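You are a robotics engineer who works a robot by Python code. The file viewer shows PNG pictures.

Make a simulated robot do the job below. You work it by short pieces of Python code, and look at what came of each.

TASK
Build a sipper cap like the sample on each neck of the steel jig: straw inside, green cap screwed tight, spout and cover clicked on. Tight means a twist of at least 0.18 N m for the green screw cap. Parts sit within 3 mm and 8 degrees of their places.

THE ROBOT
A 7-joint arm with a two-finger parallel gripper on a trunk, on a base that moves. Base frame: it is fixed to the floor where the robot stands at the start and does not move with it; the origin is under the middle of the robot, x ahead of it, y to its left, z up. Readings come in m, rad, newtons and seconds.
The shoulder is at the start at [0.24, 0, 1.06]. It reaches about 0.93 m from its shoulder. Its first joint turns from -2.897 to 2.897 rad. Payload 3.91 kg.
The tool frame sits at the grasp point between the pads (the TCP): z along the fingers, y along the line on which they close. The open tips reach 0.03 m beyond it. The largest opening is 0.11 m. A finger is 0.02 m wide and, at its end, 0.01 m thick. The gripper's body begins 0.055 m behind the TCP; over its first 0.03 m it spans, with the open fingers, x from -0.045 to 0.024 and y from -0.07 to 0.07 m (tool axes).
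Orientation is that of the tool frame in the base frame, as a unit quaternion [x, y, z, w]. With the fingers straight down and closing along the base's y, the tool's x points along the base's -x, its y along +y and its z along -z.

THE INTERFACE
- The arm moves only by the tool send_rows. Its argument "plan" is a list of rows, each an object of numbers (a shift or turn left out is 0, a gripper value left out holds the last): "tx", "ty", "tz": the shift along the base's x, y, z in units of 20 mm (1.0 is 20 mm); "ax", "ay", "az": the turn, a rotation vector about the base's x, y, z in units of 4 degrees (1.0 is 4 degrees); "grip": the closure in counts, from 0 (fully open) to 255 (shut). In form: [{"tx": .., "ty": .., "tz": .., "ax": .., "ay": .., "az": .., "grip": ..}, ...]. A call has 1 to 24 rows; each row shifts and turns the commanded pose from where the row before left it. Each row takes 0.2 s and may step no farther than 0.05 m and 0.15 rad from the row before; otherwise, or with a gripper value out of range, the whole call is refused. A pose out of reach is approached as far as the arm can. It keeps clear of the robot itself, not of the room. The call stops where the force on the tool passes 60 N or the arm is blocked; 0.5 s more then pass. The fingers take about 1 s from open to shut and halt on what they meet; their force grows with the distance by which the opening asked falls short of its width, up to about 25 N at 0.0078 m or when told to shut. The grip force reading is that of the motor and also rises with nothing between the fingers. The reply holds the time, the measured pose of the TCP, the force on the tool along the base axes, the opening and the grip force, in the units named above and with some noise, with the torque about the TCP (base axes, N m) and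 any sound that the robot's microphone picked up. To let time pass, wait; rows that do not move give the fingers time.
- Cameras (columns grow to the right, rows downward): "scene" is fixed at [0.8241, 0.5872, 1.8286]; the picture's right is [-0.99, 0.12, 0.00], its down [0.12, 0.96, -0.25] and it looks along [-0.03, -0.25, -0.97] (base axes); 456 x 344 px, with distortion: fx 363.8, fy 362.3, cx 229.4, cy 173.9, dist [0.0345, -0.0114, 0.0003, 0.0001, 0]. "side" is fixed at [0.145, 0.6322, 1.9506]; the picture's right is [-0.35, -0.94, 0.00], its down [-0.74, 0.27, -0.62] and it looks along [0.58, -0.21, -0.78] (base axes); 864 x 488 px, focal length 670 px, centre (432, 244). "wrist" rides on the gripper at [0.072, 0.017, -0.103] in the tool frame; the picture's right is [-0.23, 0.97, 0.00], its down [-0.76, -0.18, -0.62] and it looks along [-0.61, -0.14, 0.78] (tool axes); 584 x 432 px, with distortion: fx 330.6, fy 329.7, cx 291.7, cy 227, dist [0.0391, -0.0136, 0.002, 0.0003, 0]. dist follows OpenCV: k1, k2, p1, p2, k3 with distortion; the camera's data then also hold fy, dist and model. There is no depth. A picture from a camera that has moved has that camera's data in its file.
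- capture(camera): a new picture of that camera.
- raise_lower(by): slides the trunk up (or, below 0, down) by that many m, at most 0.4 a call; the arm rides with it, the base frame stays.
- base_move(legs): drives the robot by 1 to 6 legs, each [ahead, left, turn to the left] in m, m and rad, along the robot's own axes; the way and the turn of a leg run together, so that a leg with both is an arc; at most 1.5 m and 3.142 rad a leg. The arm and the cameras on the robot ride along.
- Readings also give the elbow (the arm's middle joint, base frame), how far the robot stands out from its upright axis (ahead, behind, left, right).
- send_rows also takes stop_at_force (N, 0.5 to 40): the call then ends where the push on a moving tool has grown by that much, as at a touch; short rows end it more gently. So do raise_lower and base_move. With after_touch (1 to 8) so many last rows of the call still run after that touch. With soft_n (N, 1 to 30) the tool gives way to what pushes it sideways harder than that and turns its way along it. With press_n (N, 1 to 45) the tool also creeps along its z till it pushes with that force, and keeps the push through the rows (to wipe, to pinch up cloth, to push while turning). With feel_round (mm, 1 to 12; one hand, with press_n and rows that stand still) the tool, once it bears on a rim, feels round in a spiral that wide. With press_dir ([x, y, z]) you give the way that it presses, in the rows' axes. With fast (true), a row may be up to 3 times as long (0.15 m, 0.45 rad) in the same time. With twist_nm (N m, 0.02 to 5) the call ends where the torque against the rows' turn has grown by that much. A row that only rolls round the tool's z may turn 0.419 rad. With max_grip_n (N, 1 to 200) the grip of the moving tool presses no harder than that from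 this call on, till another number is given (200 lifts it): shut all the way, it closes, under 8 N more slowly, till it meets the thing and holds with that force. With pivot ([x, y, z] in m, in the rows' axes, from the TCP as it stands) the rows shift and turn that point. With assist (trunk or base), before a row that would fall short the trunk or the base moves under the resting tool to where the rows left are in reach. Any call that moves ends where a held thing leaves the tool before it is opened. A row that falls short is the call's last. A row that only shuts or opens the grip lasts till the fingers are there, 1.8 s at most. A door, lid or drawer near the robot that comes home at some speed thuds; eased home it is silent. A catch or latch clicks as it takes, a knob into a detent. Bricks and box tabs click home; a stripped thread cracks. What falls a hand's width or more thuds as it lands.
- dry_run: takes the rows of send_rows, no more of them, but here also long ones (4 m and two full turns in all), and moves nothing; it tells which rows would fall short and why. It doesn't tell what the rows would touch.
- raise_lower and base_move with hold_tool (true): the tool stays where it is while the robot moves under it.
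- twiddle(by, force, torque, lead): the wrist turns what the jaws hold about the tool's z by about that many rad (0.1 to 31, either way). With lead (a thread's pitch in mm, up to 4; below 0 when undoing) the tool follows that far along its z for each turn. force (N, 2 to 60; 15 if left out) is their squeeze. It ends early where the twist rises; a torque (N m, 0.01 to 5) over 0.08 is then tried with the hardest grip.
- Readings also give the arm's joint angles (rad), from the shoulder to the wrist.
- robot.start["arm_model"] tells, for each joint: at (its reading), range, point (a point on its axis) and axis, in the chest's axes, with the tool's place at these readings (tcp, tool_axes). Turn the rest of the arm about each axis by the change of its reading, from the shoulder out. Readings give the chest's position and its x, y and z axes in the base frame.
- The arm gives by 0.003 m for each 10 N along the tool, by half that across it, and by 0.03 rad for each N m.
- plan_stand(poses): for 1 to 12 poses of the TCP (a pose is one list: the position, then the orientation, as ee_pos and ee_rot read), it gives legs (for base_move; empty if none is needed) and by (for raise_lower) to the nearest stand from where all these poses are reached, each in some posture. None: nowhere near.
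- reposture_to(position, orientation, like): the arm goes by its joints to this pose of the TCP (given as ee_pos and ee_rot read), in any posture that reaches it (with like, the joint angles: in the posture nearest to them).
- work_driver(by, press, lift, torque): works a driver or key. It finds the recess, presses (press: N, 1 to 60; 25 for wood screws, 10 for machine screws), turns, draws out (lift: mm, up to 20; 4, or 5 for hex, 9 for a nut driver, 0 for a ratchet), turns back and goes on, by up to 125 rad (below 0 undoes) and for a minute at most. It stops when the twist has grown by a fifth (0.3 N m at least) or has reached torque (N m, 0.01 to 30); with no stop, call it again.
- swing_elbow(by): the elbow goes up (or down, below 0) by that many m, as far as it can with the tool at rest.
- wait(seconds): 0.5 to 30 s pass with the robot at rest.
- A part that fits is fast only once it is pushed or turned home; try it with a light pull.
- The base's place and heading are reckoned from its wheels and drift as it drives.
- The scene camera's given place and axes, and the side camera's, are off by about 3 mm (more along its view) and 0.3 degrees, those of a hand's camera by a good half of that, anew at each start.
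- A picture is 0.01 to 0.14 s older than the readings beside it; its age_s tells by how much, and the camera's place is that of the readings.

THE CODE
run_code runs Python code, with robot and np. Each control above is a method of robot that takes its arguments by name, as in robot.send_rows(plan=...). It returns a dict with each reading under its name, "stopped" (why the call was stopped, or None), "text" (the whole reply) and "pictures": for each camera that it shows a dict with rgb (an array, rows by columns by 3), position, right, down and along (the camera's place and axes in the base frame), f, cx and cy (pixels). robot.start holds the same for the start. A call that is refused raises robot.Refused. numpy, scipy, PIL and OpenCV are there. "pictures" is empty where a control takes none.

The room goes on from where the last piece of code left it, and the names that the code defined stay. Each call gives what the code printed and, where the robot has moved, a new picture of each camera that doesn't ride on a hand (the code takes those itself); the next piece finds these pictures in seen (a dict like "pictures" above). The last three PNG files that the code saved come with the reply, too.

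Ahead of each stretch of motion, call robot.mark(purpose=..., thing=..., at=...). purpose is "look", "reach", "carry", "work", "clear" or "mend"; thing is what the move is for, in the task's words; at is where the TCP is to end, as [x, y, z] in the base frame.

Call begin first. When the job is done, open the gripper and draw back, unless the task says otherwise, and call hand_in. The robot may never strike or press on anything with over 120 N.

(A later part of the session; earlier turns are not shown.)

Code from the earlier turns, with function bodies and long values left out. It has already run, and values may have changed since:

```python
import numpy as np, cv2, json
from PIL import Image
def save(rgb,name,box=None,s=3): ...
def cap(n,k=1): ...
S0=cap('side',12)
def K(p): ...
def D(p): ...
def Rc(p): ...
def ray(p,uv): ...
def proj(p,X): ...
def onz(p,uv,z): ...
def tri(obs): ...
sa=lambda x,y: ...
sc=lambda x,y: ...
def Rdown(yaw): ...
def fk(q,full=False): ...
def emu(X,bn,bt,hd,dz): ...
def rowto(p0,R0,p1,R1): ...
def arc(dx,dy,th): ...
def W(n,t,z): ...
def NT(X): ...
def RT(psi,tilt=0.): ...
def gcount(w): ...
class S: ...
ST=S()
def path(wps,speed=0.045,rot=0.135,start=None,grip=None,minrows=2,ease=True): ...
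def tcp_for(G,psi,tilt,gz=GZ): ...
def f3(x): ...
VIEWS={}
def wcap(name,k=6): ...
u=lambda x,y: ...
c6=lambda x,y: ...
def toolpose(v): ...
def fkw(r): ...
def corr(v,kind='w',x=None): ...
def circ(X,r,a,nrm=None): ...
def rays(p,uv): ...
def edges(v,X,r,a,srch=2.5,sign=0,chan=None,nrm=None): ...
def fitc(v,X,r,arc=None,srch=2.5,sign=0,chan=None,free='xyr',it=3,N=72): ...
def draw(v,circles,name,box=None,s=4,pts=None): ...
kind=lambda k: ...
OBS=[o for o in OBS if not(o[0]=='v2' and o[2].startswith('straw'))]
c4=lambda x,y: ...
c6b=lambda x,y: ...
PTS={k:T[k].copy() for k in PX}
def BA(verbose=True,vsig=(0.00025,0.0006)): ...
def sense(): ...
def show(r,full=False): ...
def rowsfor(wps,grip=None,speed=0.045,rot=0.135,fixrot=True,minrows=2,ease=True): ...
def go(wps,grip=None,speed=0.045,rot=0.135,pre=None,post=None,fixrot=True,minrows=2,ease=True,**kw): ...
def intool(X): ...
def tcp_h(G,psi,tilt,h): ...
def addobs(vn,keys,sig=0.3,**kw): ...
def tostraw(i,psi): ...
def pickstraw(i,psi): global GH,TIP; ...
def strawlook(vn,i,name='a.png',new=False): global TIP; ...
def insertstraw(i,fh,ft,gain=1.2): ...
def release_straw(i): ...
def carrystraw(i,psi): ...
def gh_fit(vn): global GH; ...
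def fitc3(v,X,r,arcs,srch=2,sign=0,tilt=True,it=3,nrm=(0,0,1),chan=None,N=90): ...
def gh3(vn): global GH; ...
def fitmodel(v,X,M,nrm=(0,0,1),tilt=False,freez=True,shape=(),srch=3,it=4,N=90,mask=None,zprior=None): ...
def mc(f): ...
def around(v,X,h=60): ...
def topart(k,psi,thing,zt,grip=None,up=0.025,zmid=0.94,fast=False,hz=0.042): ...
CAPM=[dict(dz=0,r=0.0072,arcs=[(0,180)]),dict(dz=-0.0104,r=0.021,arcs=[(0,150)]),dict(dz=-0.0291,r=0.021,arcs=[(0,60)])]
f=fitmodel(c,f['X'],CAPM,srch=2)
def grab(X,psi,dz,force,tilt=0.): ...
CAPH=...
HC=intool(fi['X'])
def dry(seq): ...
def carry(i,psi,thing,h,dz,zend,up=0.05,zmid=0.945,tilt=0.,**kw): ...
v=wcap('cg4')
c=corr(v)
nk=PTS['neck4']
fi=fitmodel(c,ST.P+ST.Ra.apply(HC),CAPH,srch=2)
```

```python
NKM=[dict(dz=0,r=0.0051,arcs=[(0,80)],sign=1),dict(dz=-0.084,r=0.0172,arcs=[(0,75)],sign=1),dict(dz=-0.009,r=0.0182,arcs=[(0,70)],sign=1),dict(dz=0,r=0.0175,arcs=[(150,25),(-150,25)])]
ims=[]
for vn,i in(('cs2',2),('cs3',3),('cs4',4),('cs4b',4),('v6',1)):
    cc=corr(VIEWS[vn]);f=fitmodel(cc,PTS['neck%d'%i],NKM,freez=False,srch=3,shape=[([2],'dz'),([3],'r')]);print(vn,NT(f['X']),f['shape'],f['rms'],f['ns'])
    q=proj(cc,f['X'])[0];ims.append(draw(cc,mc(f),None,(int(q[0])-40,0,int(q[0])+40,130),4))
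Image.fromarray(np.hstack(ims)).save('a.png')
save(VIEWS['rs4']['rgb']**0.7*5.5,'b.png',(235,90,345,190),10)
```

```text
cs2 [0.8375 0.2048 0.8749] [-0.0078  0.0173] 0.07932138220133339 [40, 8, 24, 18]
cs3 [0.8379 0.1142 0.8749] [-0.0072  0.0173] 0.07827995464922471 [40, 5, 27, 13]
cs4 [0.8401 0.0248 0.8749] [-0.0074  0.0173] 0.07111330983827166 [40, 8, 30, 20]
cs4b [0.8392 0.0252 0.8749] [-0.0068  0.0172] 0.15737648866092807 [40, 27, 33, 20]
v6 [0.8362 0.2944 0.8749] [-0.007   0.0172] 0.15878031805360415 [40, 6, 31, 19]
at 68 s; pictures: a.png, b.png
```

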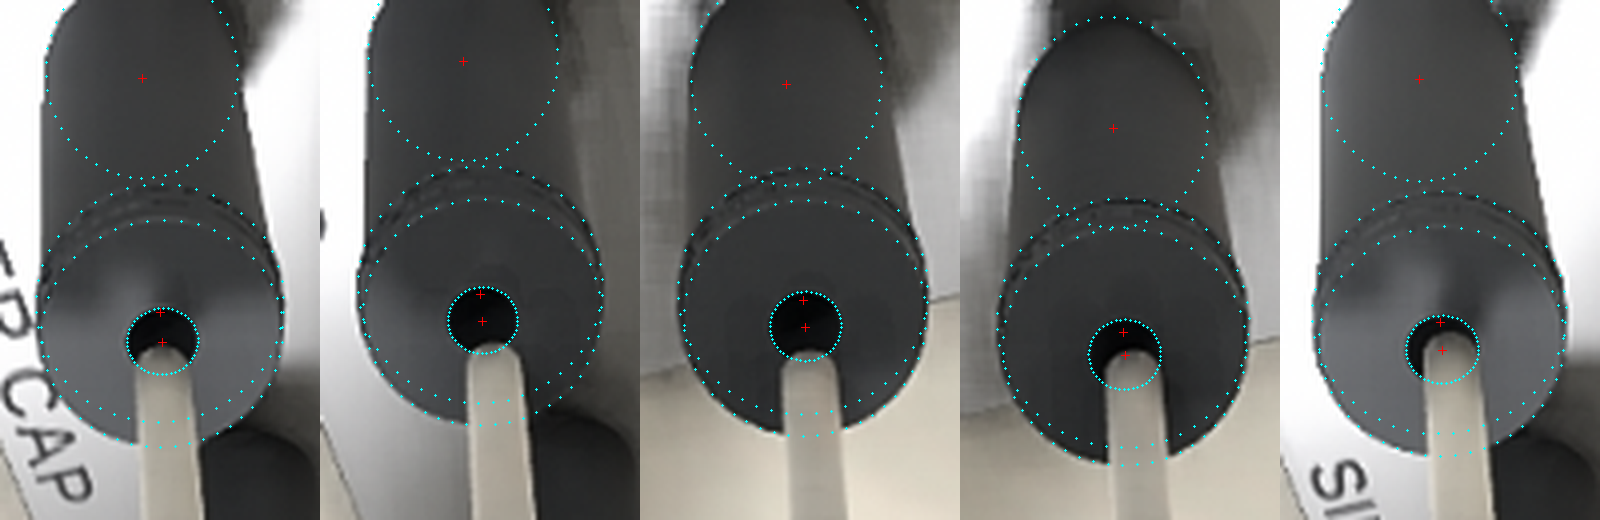

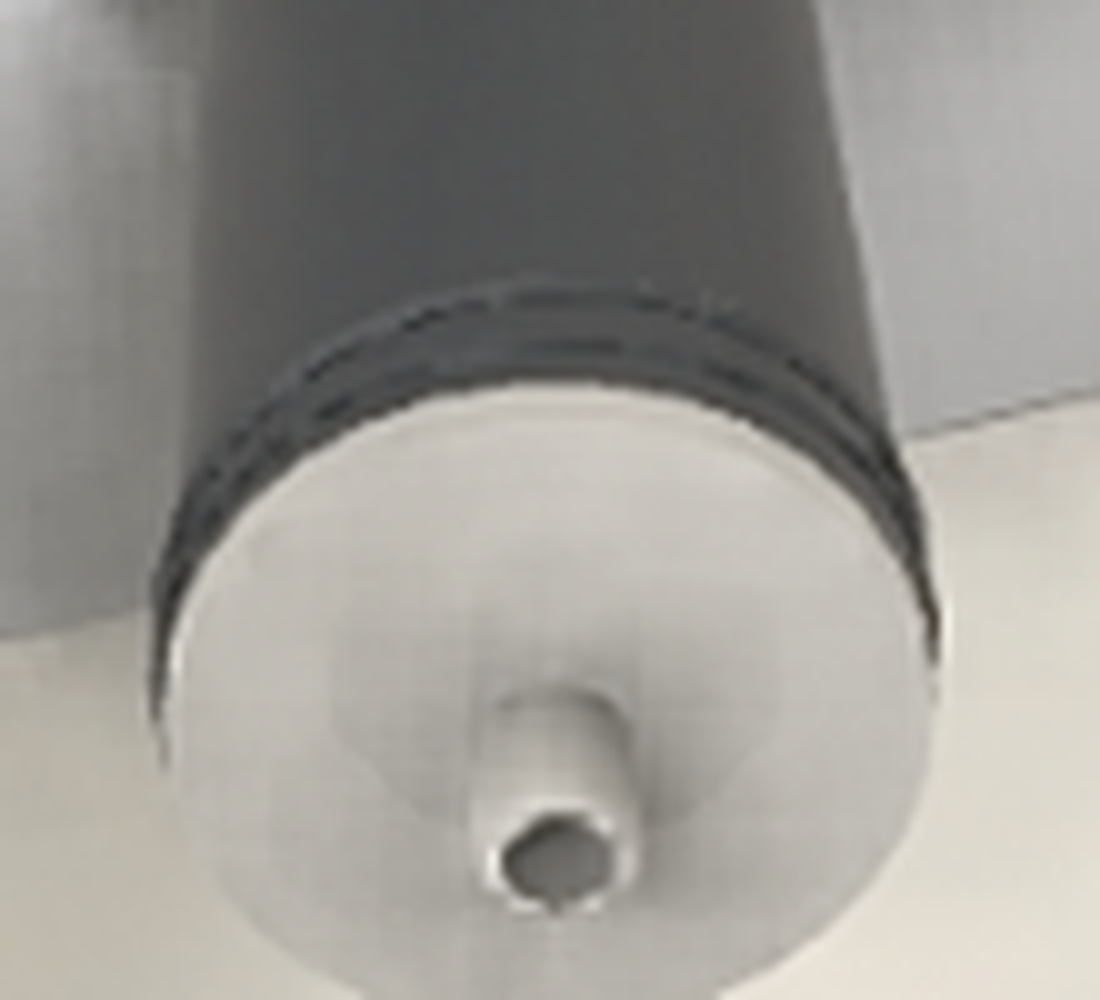

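```python
def neckfit(vn,i,ring=35,freez=False):
    c=corr(VIEWS[vn]);nk=PTS['neck%d'%i];ta=np.degrees(np.arccos(0.0172/np.linalg.norm((c['position']-nk)[:2])))
    M=[dict(dz=-0.083,r=0.0172,arcs=[(0,72)],sign=1)]+[dict(dz=z,r=0.0172,arcs=[(ta,1),(-ta,1)],sign=1) for z in(-0.07,-0.058,-0.046)]
    if ring: M.append(dict(dz=-0.0072,r=0.0182,arcs=[(0,ring)],sign=1))
    return c,fitmodel(c,nk,M,freez=freez,srch=4)
for vn,i in(('cs4b',4),('rs4',4),('cg4',4)):
  for ring,fz in((0,False),(35,False),(35,True)):
    c,fn=neckfit(vn,i,ring,fz);print(vn,ring,fz,NT(fn['X']),round(fn['rms'],2),fn['ns'])
c,fn=neckfit('cg4',4);print('cap-neck',NT(fi['X']-fn['X']))
draw(c,mc(fn),'a.png',(230,50,350,170),8)
```

```text
cs4b 0 False [0.8388 0.0251 0.8749] 0.27 [26, 5, 5, 5]
cs4b 35 False [0.8389 0.025  0.8749] 0.35 [26, 5, 5, 7, 14]
cs4b 35 True [0.8394 0.0266 0.8796] 0.3 [26, 5, 10, 10, 14]
rs4 0 False [0.8375 0.0233 0.8749] 0.43 [21, 7, 10, 10]
rs4 35 False [0.8378 0.0238 0.8749] 0.34 [16, 3, 10, 10, 17]
rs4 35 True [0.8378 0.0241 0.8753] 0.25 [14, 3, 10, 10, 17]
cg4 0 False [0.8396 0.0255 0.8749] 0.42 [36, 10, 10, 10]
cg4 35 False [0.8395 0.0256 0.8749] 0.31 [35, 10, 6, 10, 17]
cg4 35 True [0.8379 0.0251 0.8827] 0.09 [36, 10, 10, 10, 6]
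cap-neck [-0.0011  0.0006  0.0438]
at 68 s; pictures: a.png
```

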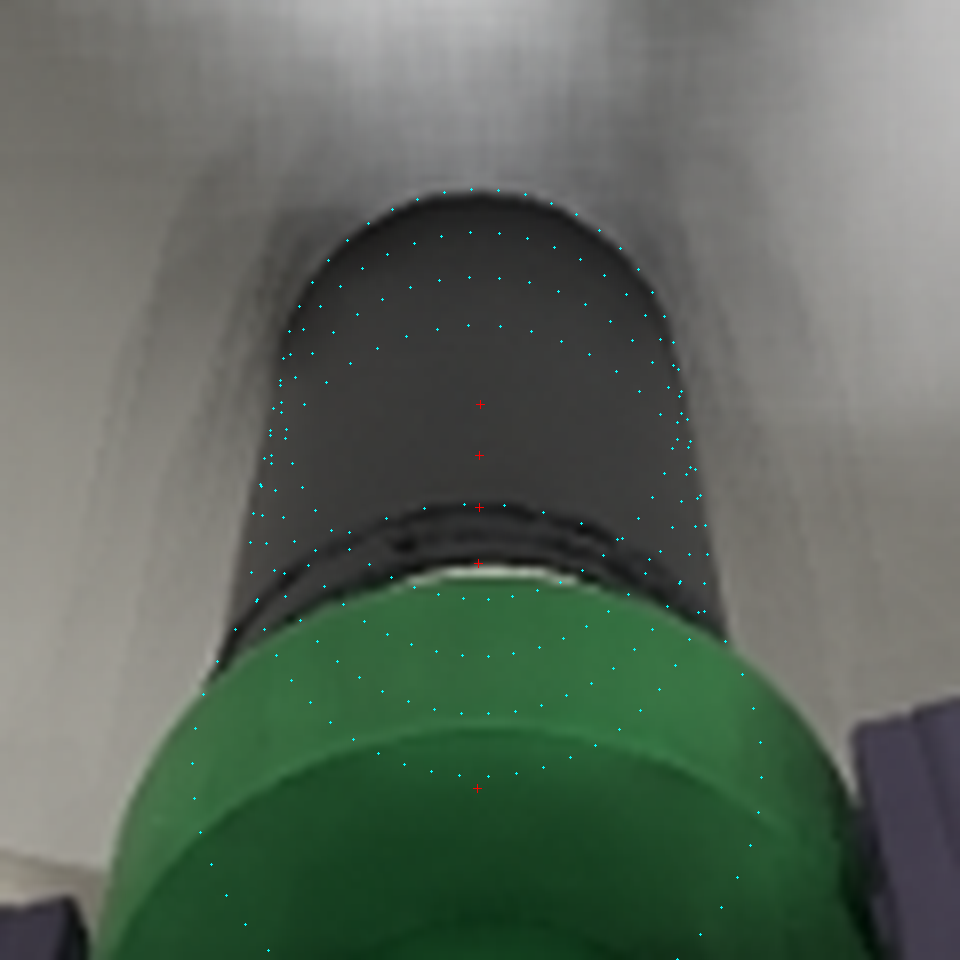

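```python
def lower(d,dz,force,n=6,first=0.003,**kw):
    d=np.array(d)*[1,1,0];P1=ST.P+d+[0,0,-first];P2=ST.P+d+[0,0,-dz]
    Rw=RT(ST.psi,ST.tilt)
    rows=[rowto(ST.P,ST.Ra,P1,Rw)]+[rowto(P1,Rw,P1+(P2-P1)/n,Rw)]*n
    r=robot.send_rows(plan=rows,stop_at_force=force,**kw);ST.p=P2;show(r);return r
r=lower(fn['X']-fi['X'],0.031,4,n=9)
def caplook(vn,i,name='a.png'):
    v=wcap(vn);c=corr(v)
    fi=fitmodel(c,ST.P+ST.Ra.apply(HC),CAPH,srch=2);ft=fitmodel(c,fi['X'],CAPH,srch=2,tilt=True)
    c,fn=neckfit(vn,i,0)
    print('in hand',intool(fi['X']),np.degrees(ST.Ra.inv().apply(ft['nrm']))[:2],'cap-neck',np.round(NT(fi['X']-fn['X'])*1000,1),'neck',NT(fn['X']))
    draw(c,mc(fi)+mc(fn)[:1],name,(210,30,390,250),4);return fi,fn
fi,fn=caplook('sg4',4)
```

```text
t 69.9 ntz [0.839  0.0247 0.9022] err mm [-0.2 -1.  10. ] rot [0.2  0.14 0.03] F [-0.   0.2  0. ] T [ 0.05  0.01 -0.02] w 0.0415 gf 20.0 elb [ 0.57 -0.21  1.07] stop stopped in row 8: the force on the tool changed by as much as was asked; the commanded pose now lies on the row's line, as far along as the tool got
    joint angles: [1.621, 1.581, -1.421, 2.426, -1.447, 1.658, -2.777]
    joints allow a turn about the tool's z of: [4.887, -0.175]
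    stopped in row 8: the force on the tool changed by as much as was asked; the commanded pose now lies on the row's line, as far along as the tool got
in hand [-0.0004 -0.0002  0.0046] [-1.5486 -0.306 ] cap-neck [-0.2 -0.9 22.8] neck [0.8395 0.0255 0.8749]
at 70 s; pictures: scene, side, a.png
```

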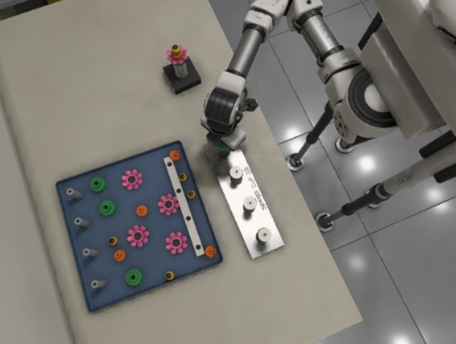

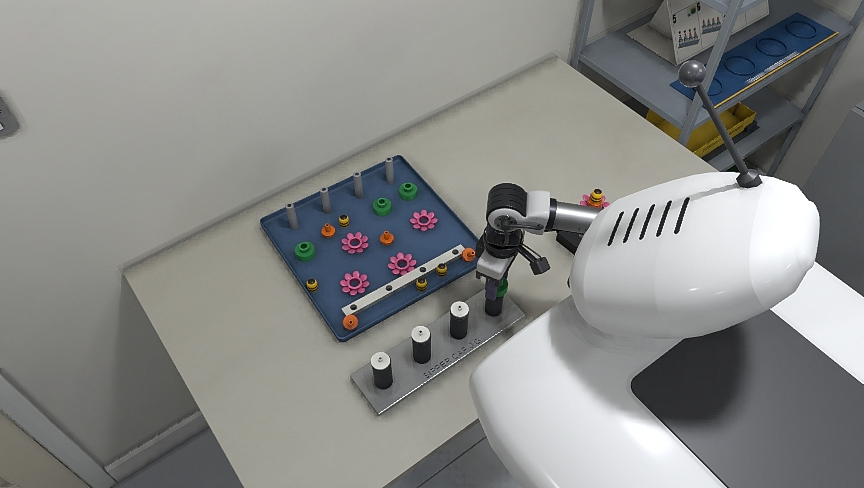

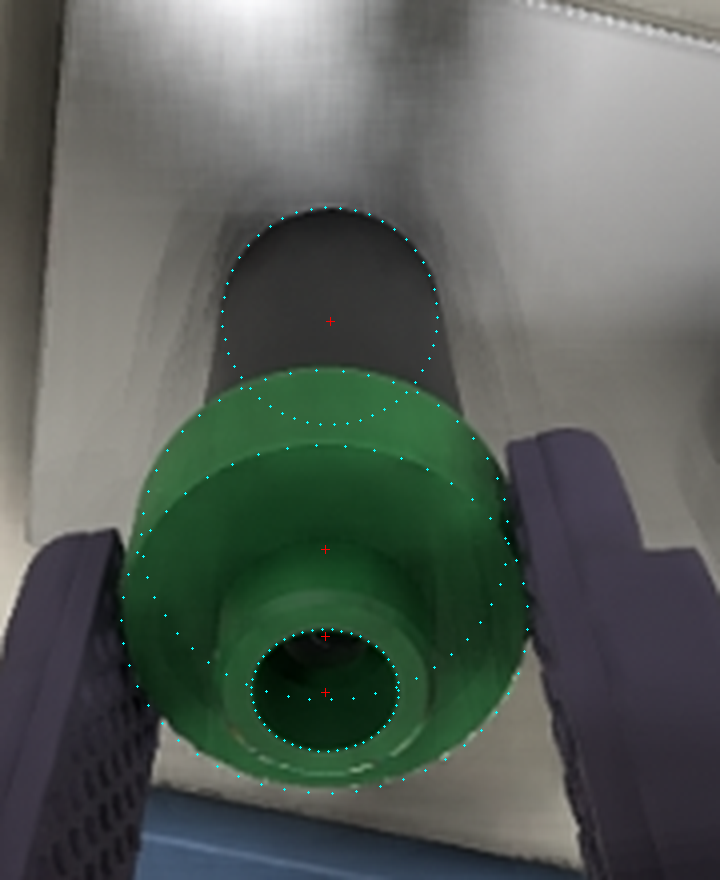

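```python
v=wcap('sg4b',16);c=dict(corr(v));c['rgb']=np.clip((v['rgb']/255)**0.6*330,0,255)
top=fi['X']
a=draw(c,[(top-[0,0,0.0104],0.0072),(np.r_[fn['X'][:2],0.884],0.0036)],None,(268,180,316,224),16)
g=dict(corr(VIEWS['gs3']));b=draw(g,[],None,(105,0,185,55),10)
g=dict(corr(VIEWS['cg4']));g['rgb']=np.clip((g['rgb']/255)**0.6*330,0,255);b2=draw(g,[],None,(268,180,316,224),16)
Image.fromarray(np.hstack([a,b2])).save('a.png');Image.fromarray(b).save('b.png')
```

```text
at 70 s; pictures: a.png, b.png
```

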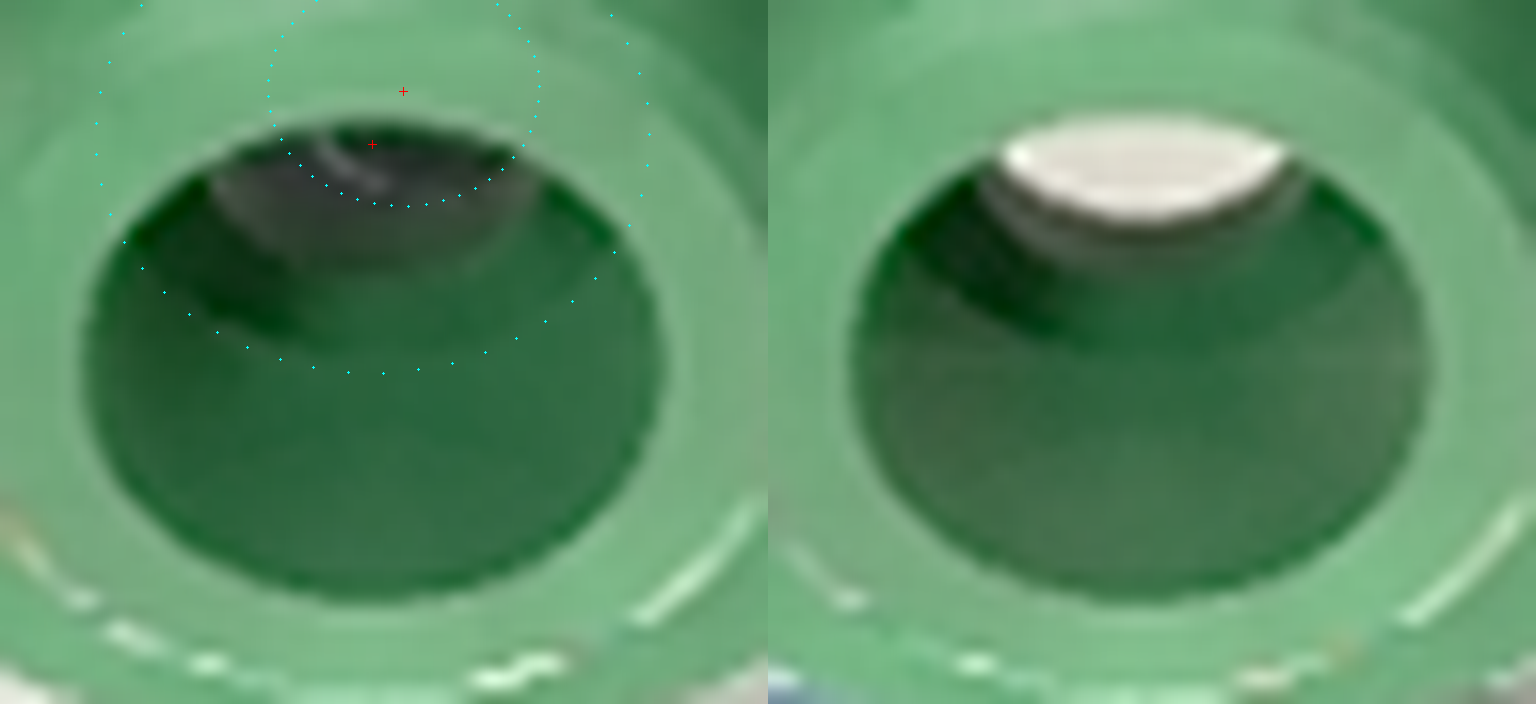

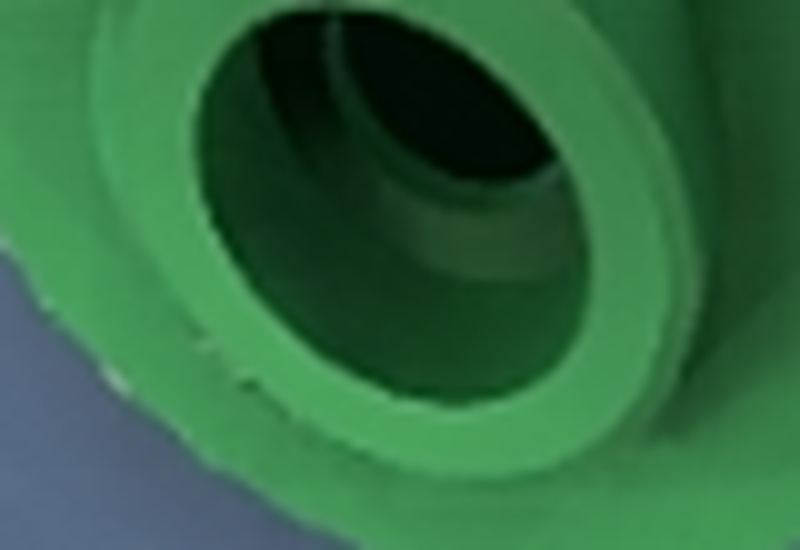

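```python
def yaw_now():
    e=(ST.Ra*RT(ST.psi,0).inv()).as_rotvec()[2];return ST.psi+e
def turn(ang,step,press=6,tw=0.2,shift=None,**kw):
    n=int(np.ceil(abs(ang)/step));rows=[{'az':float(-ang/n/np.radians(4))} for _ in range(n)]
    if shift is not None: rows[0].update(tx=float(shift[0]/0.02),ty=float(shift[1]/0.02))
    z0=ST.P[2];ps0=ST.psi;q7=ST.r['joint angles'][6]
    r=robot.send_rows(plan=rows,press_n=press,twist_nm=tw,**kw)
    ST.psi=ps0-(r['joint angles'][6]-q7);ST.r=r;sense();ST.psi=yaw_now();ST.p=ST.P.copy();show(r)
    print('turned',round(ps0-ST.psi,2),'dz mm',round((ST.P[2]-z0)*1000,1),'psi',round(ST.psi,2));return r
robot.mark(purpose='work',thing='green cap',at=f3(ST.P-[0,0,0.005]))
r=turn(3.3,0.14,shift=(fn['X']-fi['X'])*0.8)
fi,fn=caplook('tg4',4)
```

```text
t 75.1 ntz [0.8407 0.0249 0.8984] err mm [0. 0. 0.] rot [-0.03 -0.2  -0.  ] F [1.1 2.7 5.4] T [-0.01  0.01  0.01] w 0.0415 gf 19.8 elb [ 0.56 -0.2   1.15] stop None
    joint angles: [1.642, 1.808, -1.518, 2.431, -1.377, 1.422, 0.494]
    joints allow a turn about the tool's z of: [1.745, -3.491]
turned 3.3 dz mm -3.7 psi -2.85
in hand [-0.001  -0.0002  0.0049] [-1.1819 -0.1535] cap-neck [-0.7 -0.3 18.7] neck [0.8404 0.0251 0.8749]
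at 75 s; pictures: scene, side, a.png
```

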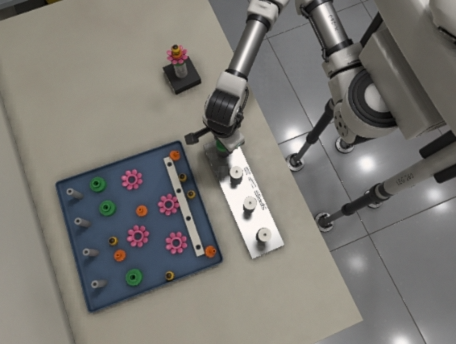

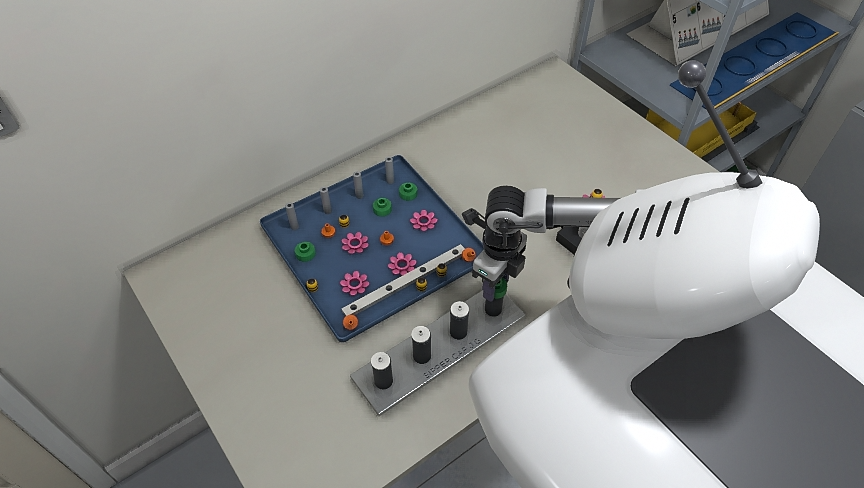

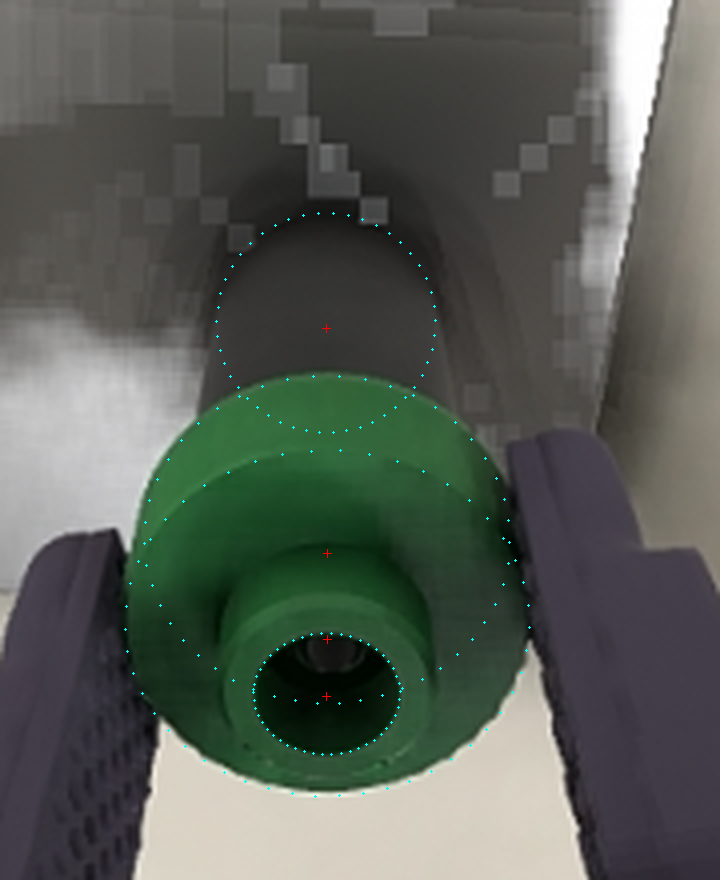

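```python
r=turn(2.3,0.12,tw=0.22)
fi,fn=caplook('tg4b',4)
```

```text
t 79.5 ntz [0.84   0.0235 0.898 ] err mm [0. 0. 0.] rot [ 0.18  0.1  -0.  ] F [0.  1.6 5.7] T [0.02 0.   0.02] w 0.0415 gf 19.4 elb [ 0.56 -0.19  1.2 ] stop None
    joint angles: [1.644, 1.981, -1.585, 2.429, -1.3, 1.257, 2.752]
    joints allow a turn about the tool's z of: [0.0, -5.76]
turned 2.3 dz mm -0.4 psi -5.15
in hand [-0.001  -0.0001  0.0046] [-1.3975 -0.134 ] cap-neck [-0.6 -0.1 18.6] neck [0.8411 0.0245 0.8749]
at 79 s; pictures: scene, side, a.png
```

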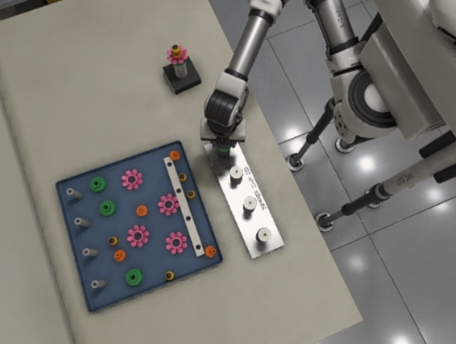

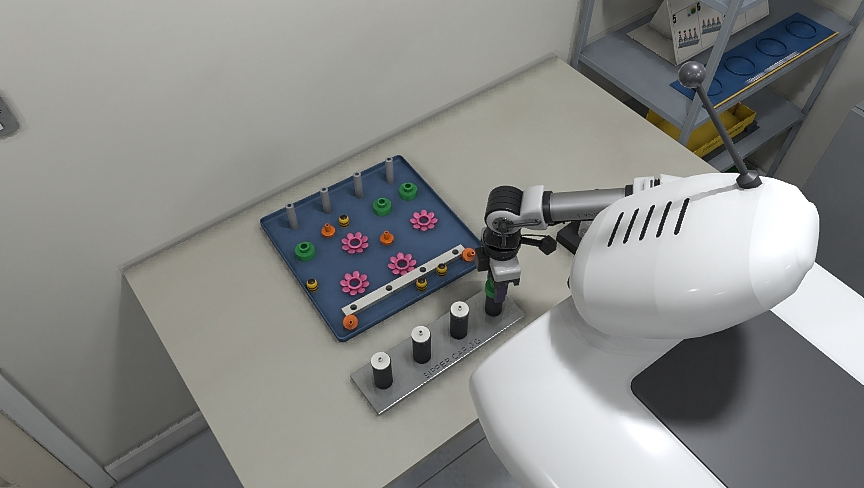

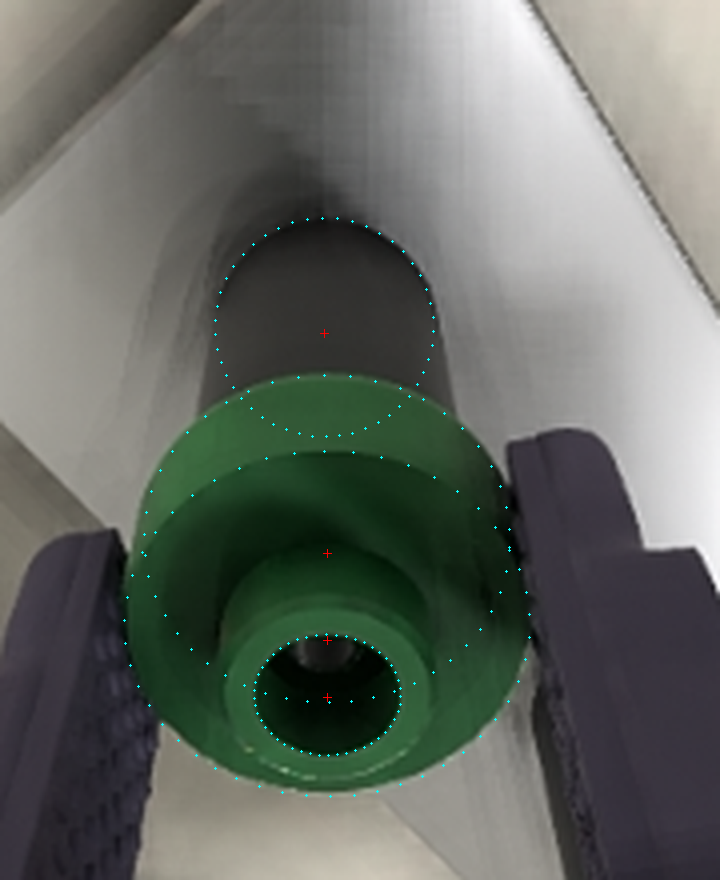

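```python
def regrip(back,h,force=20,dz=0.0012):
    sh=ST.Ra.apply([h[0],h[1],0]);n=int(np.ceil(back/0.41))
    rows=[{'grip':gcount(0.053)}]+[{'az':float(back/n/np.radians(4))} for _ in range(n)]+[{'tz':0},{'grip':255}]
    rows[-2].update(tx=float(sh[0]/0.02),ty=float(sh[1]/0.02),tz=dz/0.02)
    r=robot.send_rows(plan=rows,max_grip_n=force);ST.psi+=back;ST.p=ST.P+sh;show(r);return r
r=regrip(3.6,intool(fi['X'])*0.8)
fi,fn=caplook('rg4',4)
```

```text
t 83.5 ntz [0.8393 0.0264 0.8964] err mm [-1.2  2.2 -1.6] rot [-0.19  0.11 -0.  ] F [-3.7  1.3 -0.1] T [ 0.05  0.01 -0.02] w 0.0425 gf 19.3 elb [ 0.56 -0.21  1.1 ] stop None
    joint angles: [1.627, 1.676, -1.471, 2.431, -1.428, 1.559, -0.778]
    joints allow a turn about the tool's z of: [3.665, -2.094]
in hand [-0.0012 -0.0002  0.0033] [-1.4503 -0.2929] cap-neck [-0.   0.4 18.2] neck [0.8391 0.0248 0.8749]
at 84 s; pictures: scene, side, a.png
```

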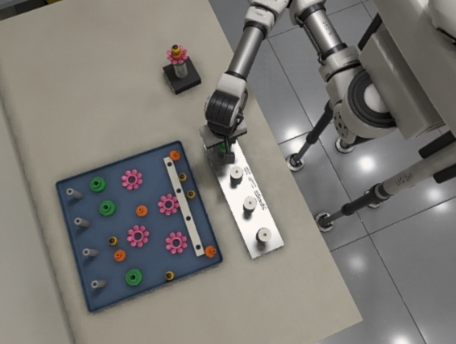

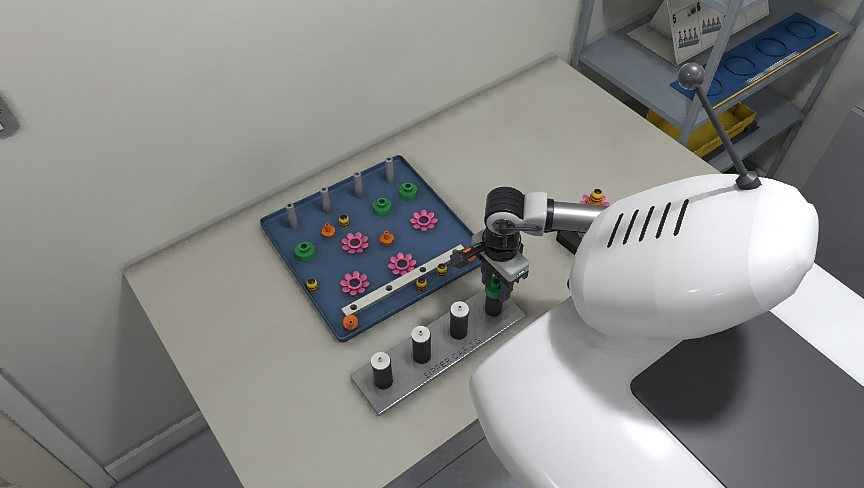

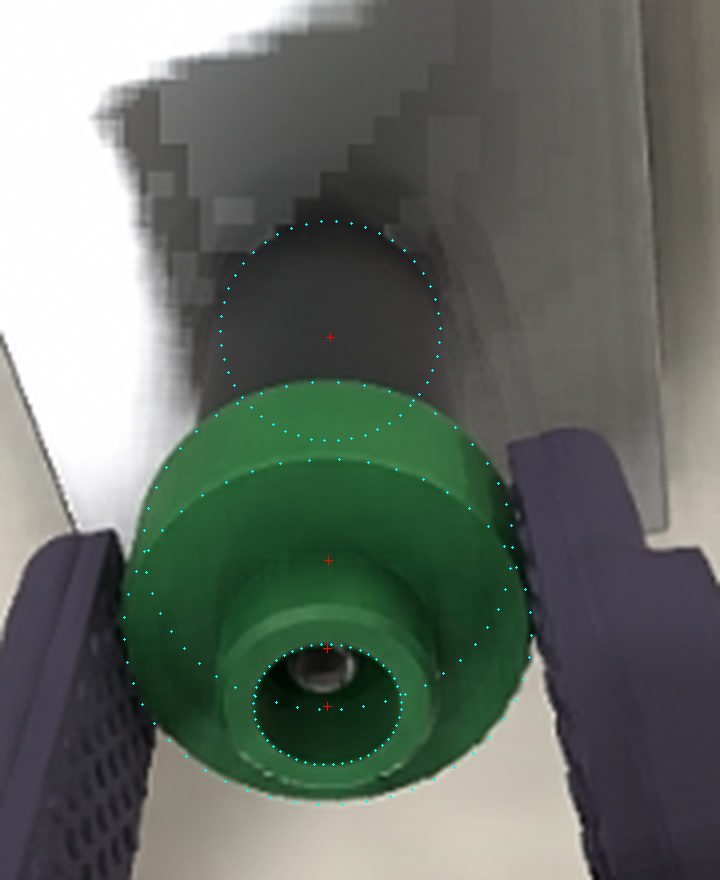

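```python
r=turn(3.3,0.14,press=4,tw=0.22,shift=W(-0.0004,0.0002,0),pivot=f3(ST.Ra.apply([-0.0007,0,0])))
fi,fn=caplook('tg4c',4)
```

```text
t 88.1 ntz [0.8397 0.0235 0.8937] err mm [0. 0. 0.] rot [-0.02  0.   -0.  ] F [ 0.8 -1.3 -0.1] T [ 0.    0.   -0.19] w 0.042 gf 19.0 elb [ 0.56 -0.19  1.17] stop stopped in row 21: the torque grew by the amount asked; the commanded pose is now the measured one
    joint angles: [1.641, 1.895, -1.557, 2.428, -1.344, 1.339, 1.759]
    joints allow a turn about the tool's z of: [0.698, -4.712]
    stopped in row 21: the torque grew by the amount asked; the commanded pose is now the measured one
turned 2.58 dz mm -2.7 psi -4.14
in hand [ 0.0013 -0.0003  0.0027] [-0.4646  1.6701] cap-neck [ 1.8 -2.3 16.1] neck [0.8388 0.0248 0.8749]
at 88 s; pictures: scene, side, a.png
```

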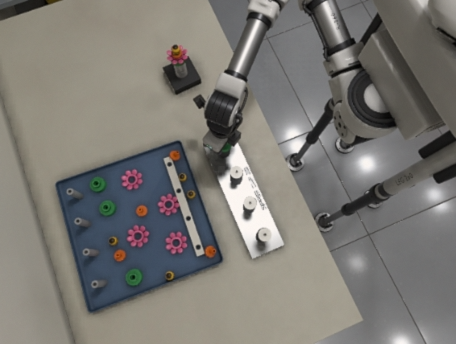

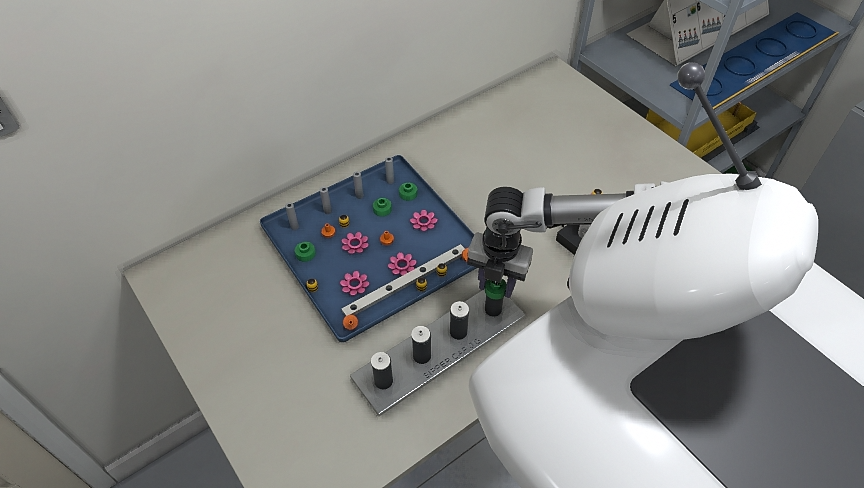

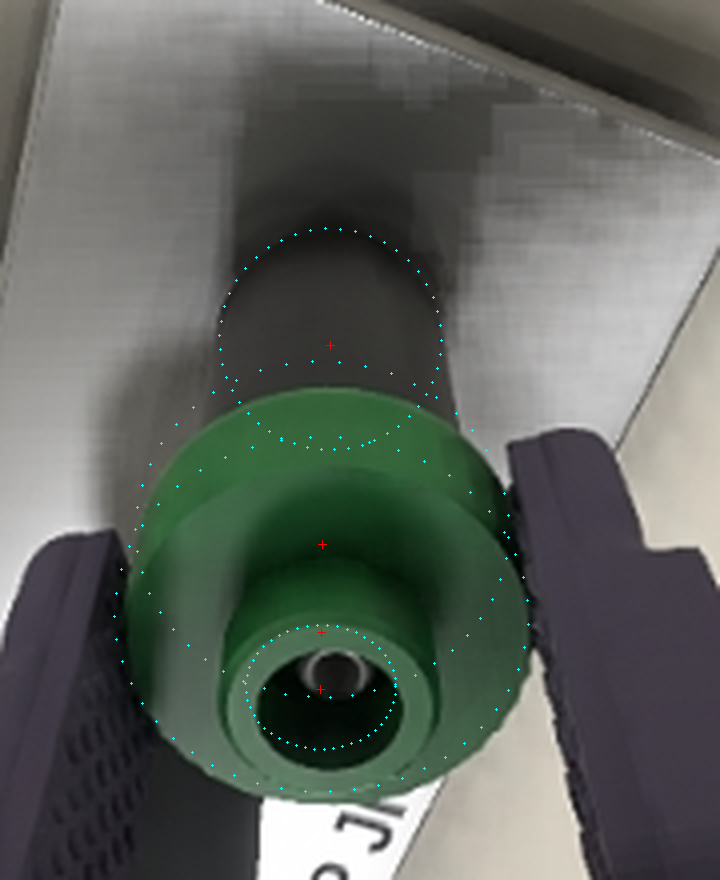

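```python
def nudge(ang,n=2,**kw):
    q7=ST.r['joint angles'][6]
    r=robot.send_rows(plan=[{'az':float(-ang/n/np.radians(4))}]*n+[{'tz':0}]*2,**kw);ST.psi-=ang;show(r);print('dq7',round(r['joint angles'][6]-q7,3));return r
r=nudge(0.06)
```

```text
t 88.9 ntz [0.8394 0.0237 0.8941] err mm [-0.3  0.2  0.4] rot [-0.04  0.02  1.43] F [ 0.  -1.7  3.1] T [-0.02  0.14  0.59] w 0.0424 gf 19.4 elb [ 0.56 -0.19  1.18] stop None
    mean force: [-0.26, -0.8, 2.95]
    joint angles: [1.641, 1.899, -1.559, 2.429, -1.344, 1.333, 1.792]
    joints allow a turn about the tool's z of: [0.698, -4.887]
dq7 0.033
at 89 s; pictures: scene, side
```

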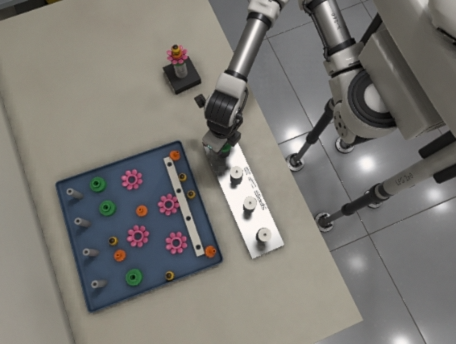

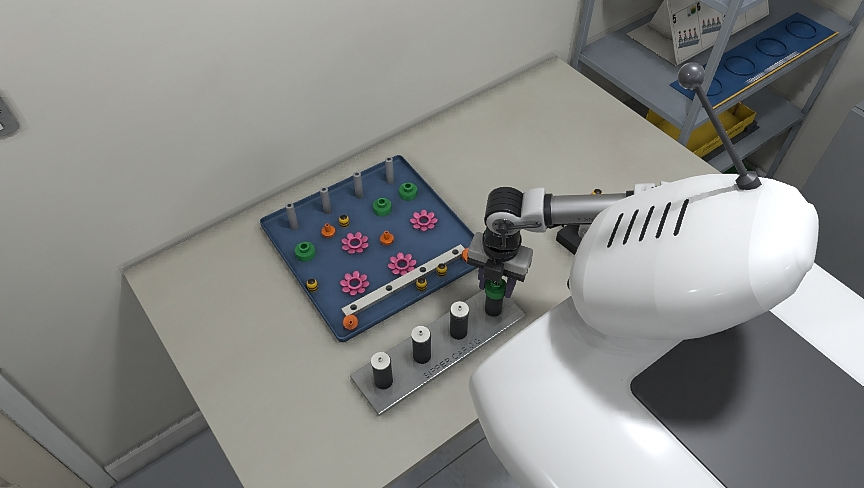

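```python
robot.mark(purpose='clear',thing='green cap',at=f3(ST.P+[0,0,0.035]))
r=robot.send_rows(plan=[{'grip':gcount(0.057)}]);show(r)
def capfit(vn,X,M=CAPM):
    c=corr(VIEWS[vn]);best=None
    for dx in([0,0],[.002,0],[-.002,0],[0,.002],[0,-.002]):
        f=fitmodel(c,np.asarray(X)+[dx[0],dx[1],0],M,srch=3.5)
        if f and(best is None or f['inl']>best['inl']): best=f
    return c,best
wcap('dg4');c,f=capfit('dg4',PTS['neck4']+[0,0,0.0165]);ft=fitmodel(c,f['X'],CAPM,srch=2,tilt=True)
print(NT(f['X']),f['rms'],f['inl'],np.degrees(ST.Ra.inv().apply(ft['nrm']))[:2])
a=draw(c,mc(f),None,(200,80,400,280),4)
Sx=cap('side',6);d=np.abs(Sx['rgb']-S0['rgb']).mean(2)
b=np.array(Image.fromarray(np.clip(d*4,0,255).astype(np.uint8)).convert('RGB').crop((340,230,540,430)).resize((800,800)))
Image.fromarray(np.hstack([a,b])).save('a.png')
```

```text
t 89.7 ntz [0.8401 0.0228 0.8941] err mm [ 0.4 -0.6  0.4] rot [-0.12  0.09  0.64] F [ 0.6 -0.1  0.1] T [ 0.01 -0.02  0.01] w 0.0574 gf 0.1 elb [ 0.56 -0.19  1.18] stop None
    mean force: [0.27, -0.43, 0.91]
    joint angles: [1.642, 1.901, -1.559, 2.429, -1.344, 1.333, 1.806]
    joints allow a turn about the tool's z of: [0.698, -4.887]
[0.8394 0.0243 0.8909] 0.2642747590954977 121 [-1.2118 -0.2899]
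at 90 s; pictures: scene, side, a.png
```

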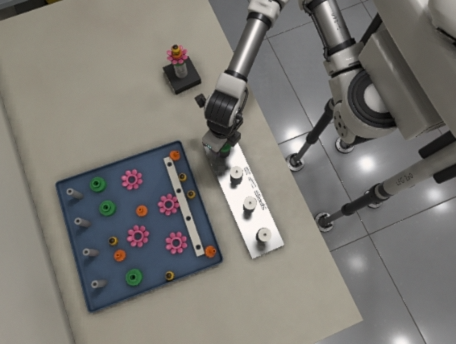

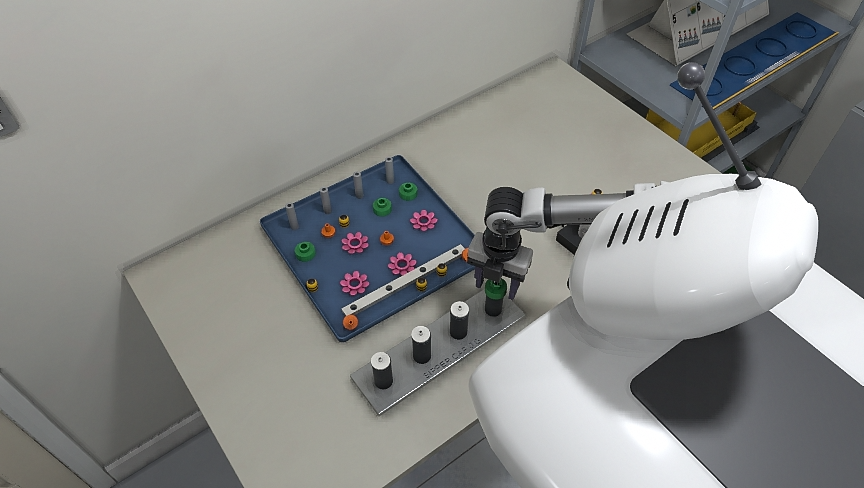

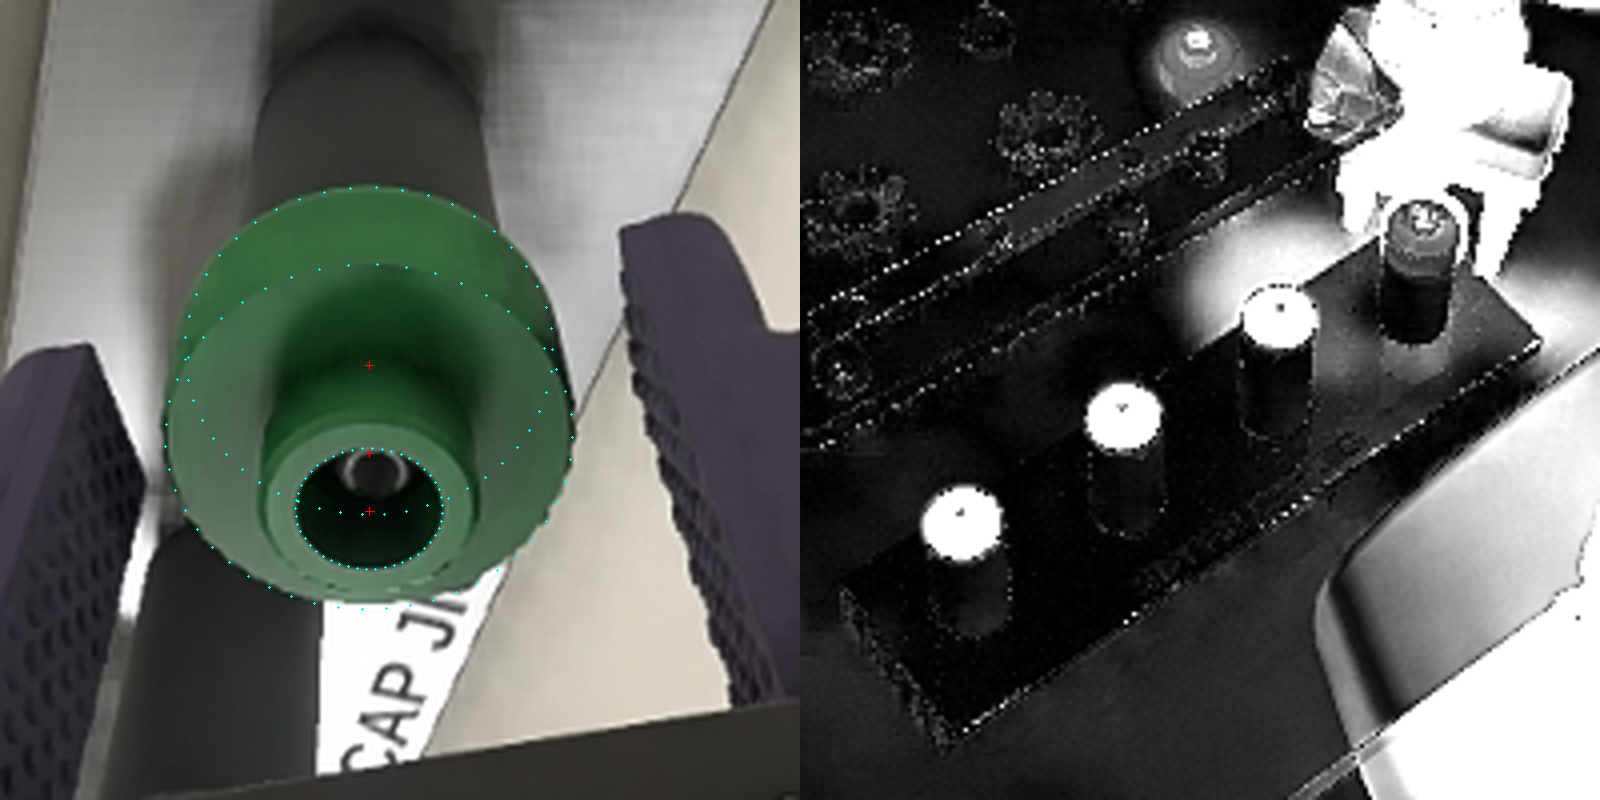

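```python
for vn,X in(('dg4',f['X']),('gg4',None),('hg4',PTS['g4'])):
    cc=corr(VIEWS[vn])
    if X is None: P_,R_=toolpose(VIEWS[vn]);X=P_+R_.apply([-0.0004,-0.0002,0.0047])
    g=fitmodel(cc,X,[dict(dz=0,r=0.0072,arcs=[(0,180)]),dict(dz=-0.0104,r=0.021,arcs=[(0,60),(180,60)]),dict(dz=-0.0291,r=0.0212,arcs=[(0,70)])],freez=False,srch=3,shape=[([0],'r'),([1],'r'),([1],'dz'),([2],'r'),([2],'dz')]);print(vn,NT(g['X']),g['shape'],g['rms'])
r=topart('g3',-0.9,'green cap',0.817,up=0.038,fast=True,zmid=0.945)
wcap('hg3');c,f=capfit('hg3',PTS['g3']);print(NT(f['X']),f['rms'],f['inl'])
draw(c,mc(f),'a.png',(100,0,500,300),3)
```

```text
dg4 [0.8394 0.0244 0.8909] [ 0.0071  0.0208 -0.011   0.0216 -0.028 ] 0.1181205892070464
gg4 [1.0404 0.0112 0.8122] [ 0.0072  0.0208 -0.0114  0.022  -0.027 ] 0.10374947546139437
hg4 [1.0398 0.0122 0.8125] [ 0.0082  0.0213 -0.0144  0.0211 -0.0335] 0.35183216483302665
t 92.7 ntz [ 1.2143 -0.022   0.8529] err mm [ 0.7  2.4 -1.6] rot [ 0.11 -0.28  0.05] F [0.8 0.1 0.7] T [0.04 0.01 0.01] w 0.0574 gf 0.0 elb [ 0.86 -0.05  1.06] stop None
    joint angles: [0.681, 1.576, -1.588, 0.852, -1.555, 1.557, -2.07]
    joints allow a turn about the tool's z of: [5.061, -0.873]
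[ 1.2127 -0.0219  0.8127] 0.31821989750673 134
at 93 s; pictures: scene, side, a.png
```

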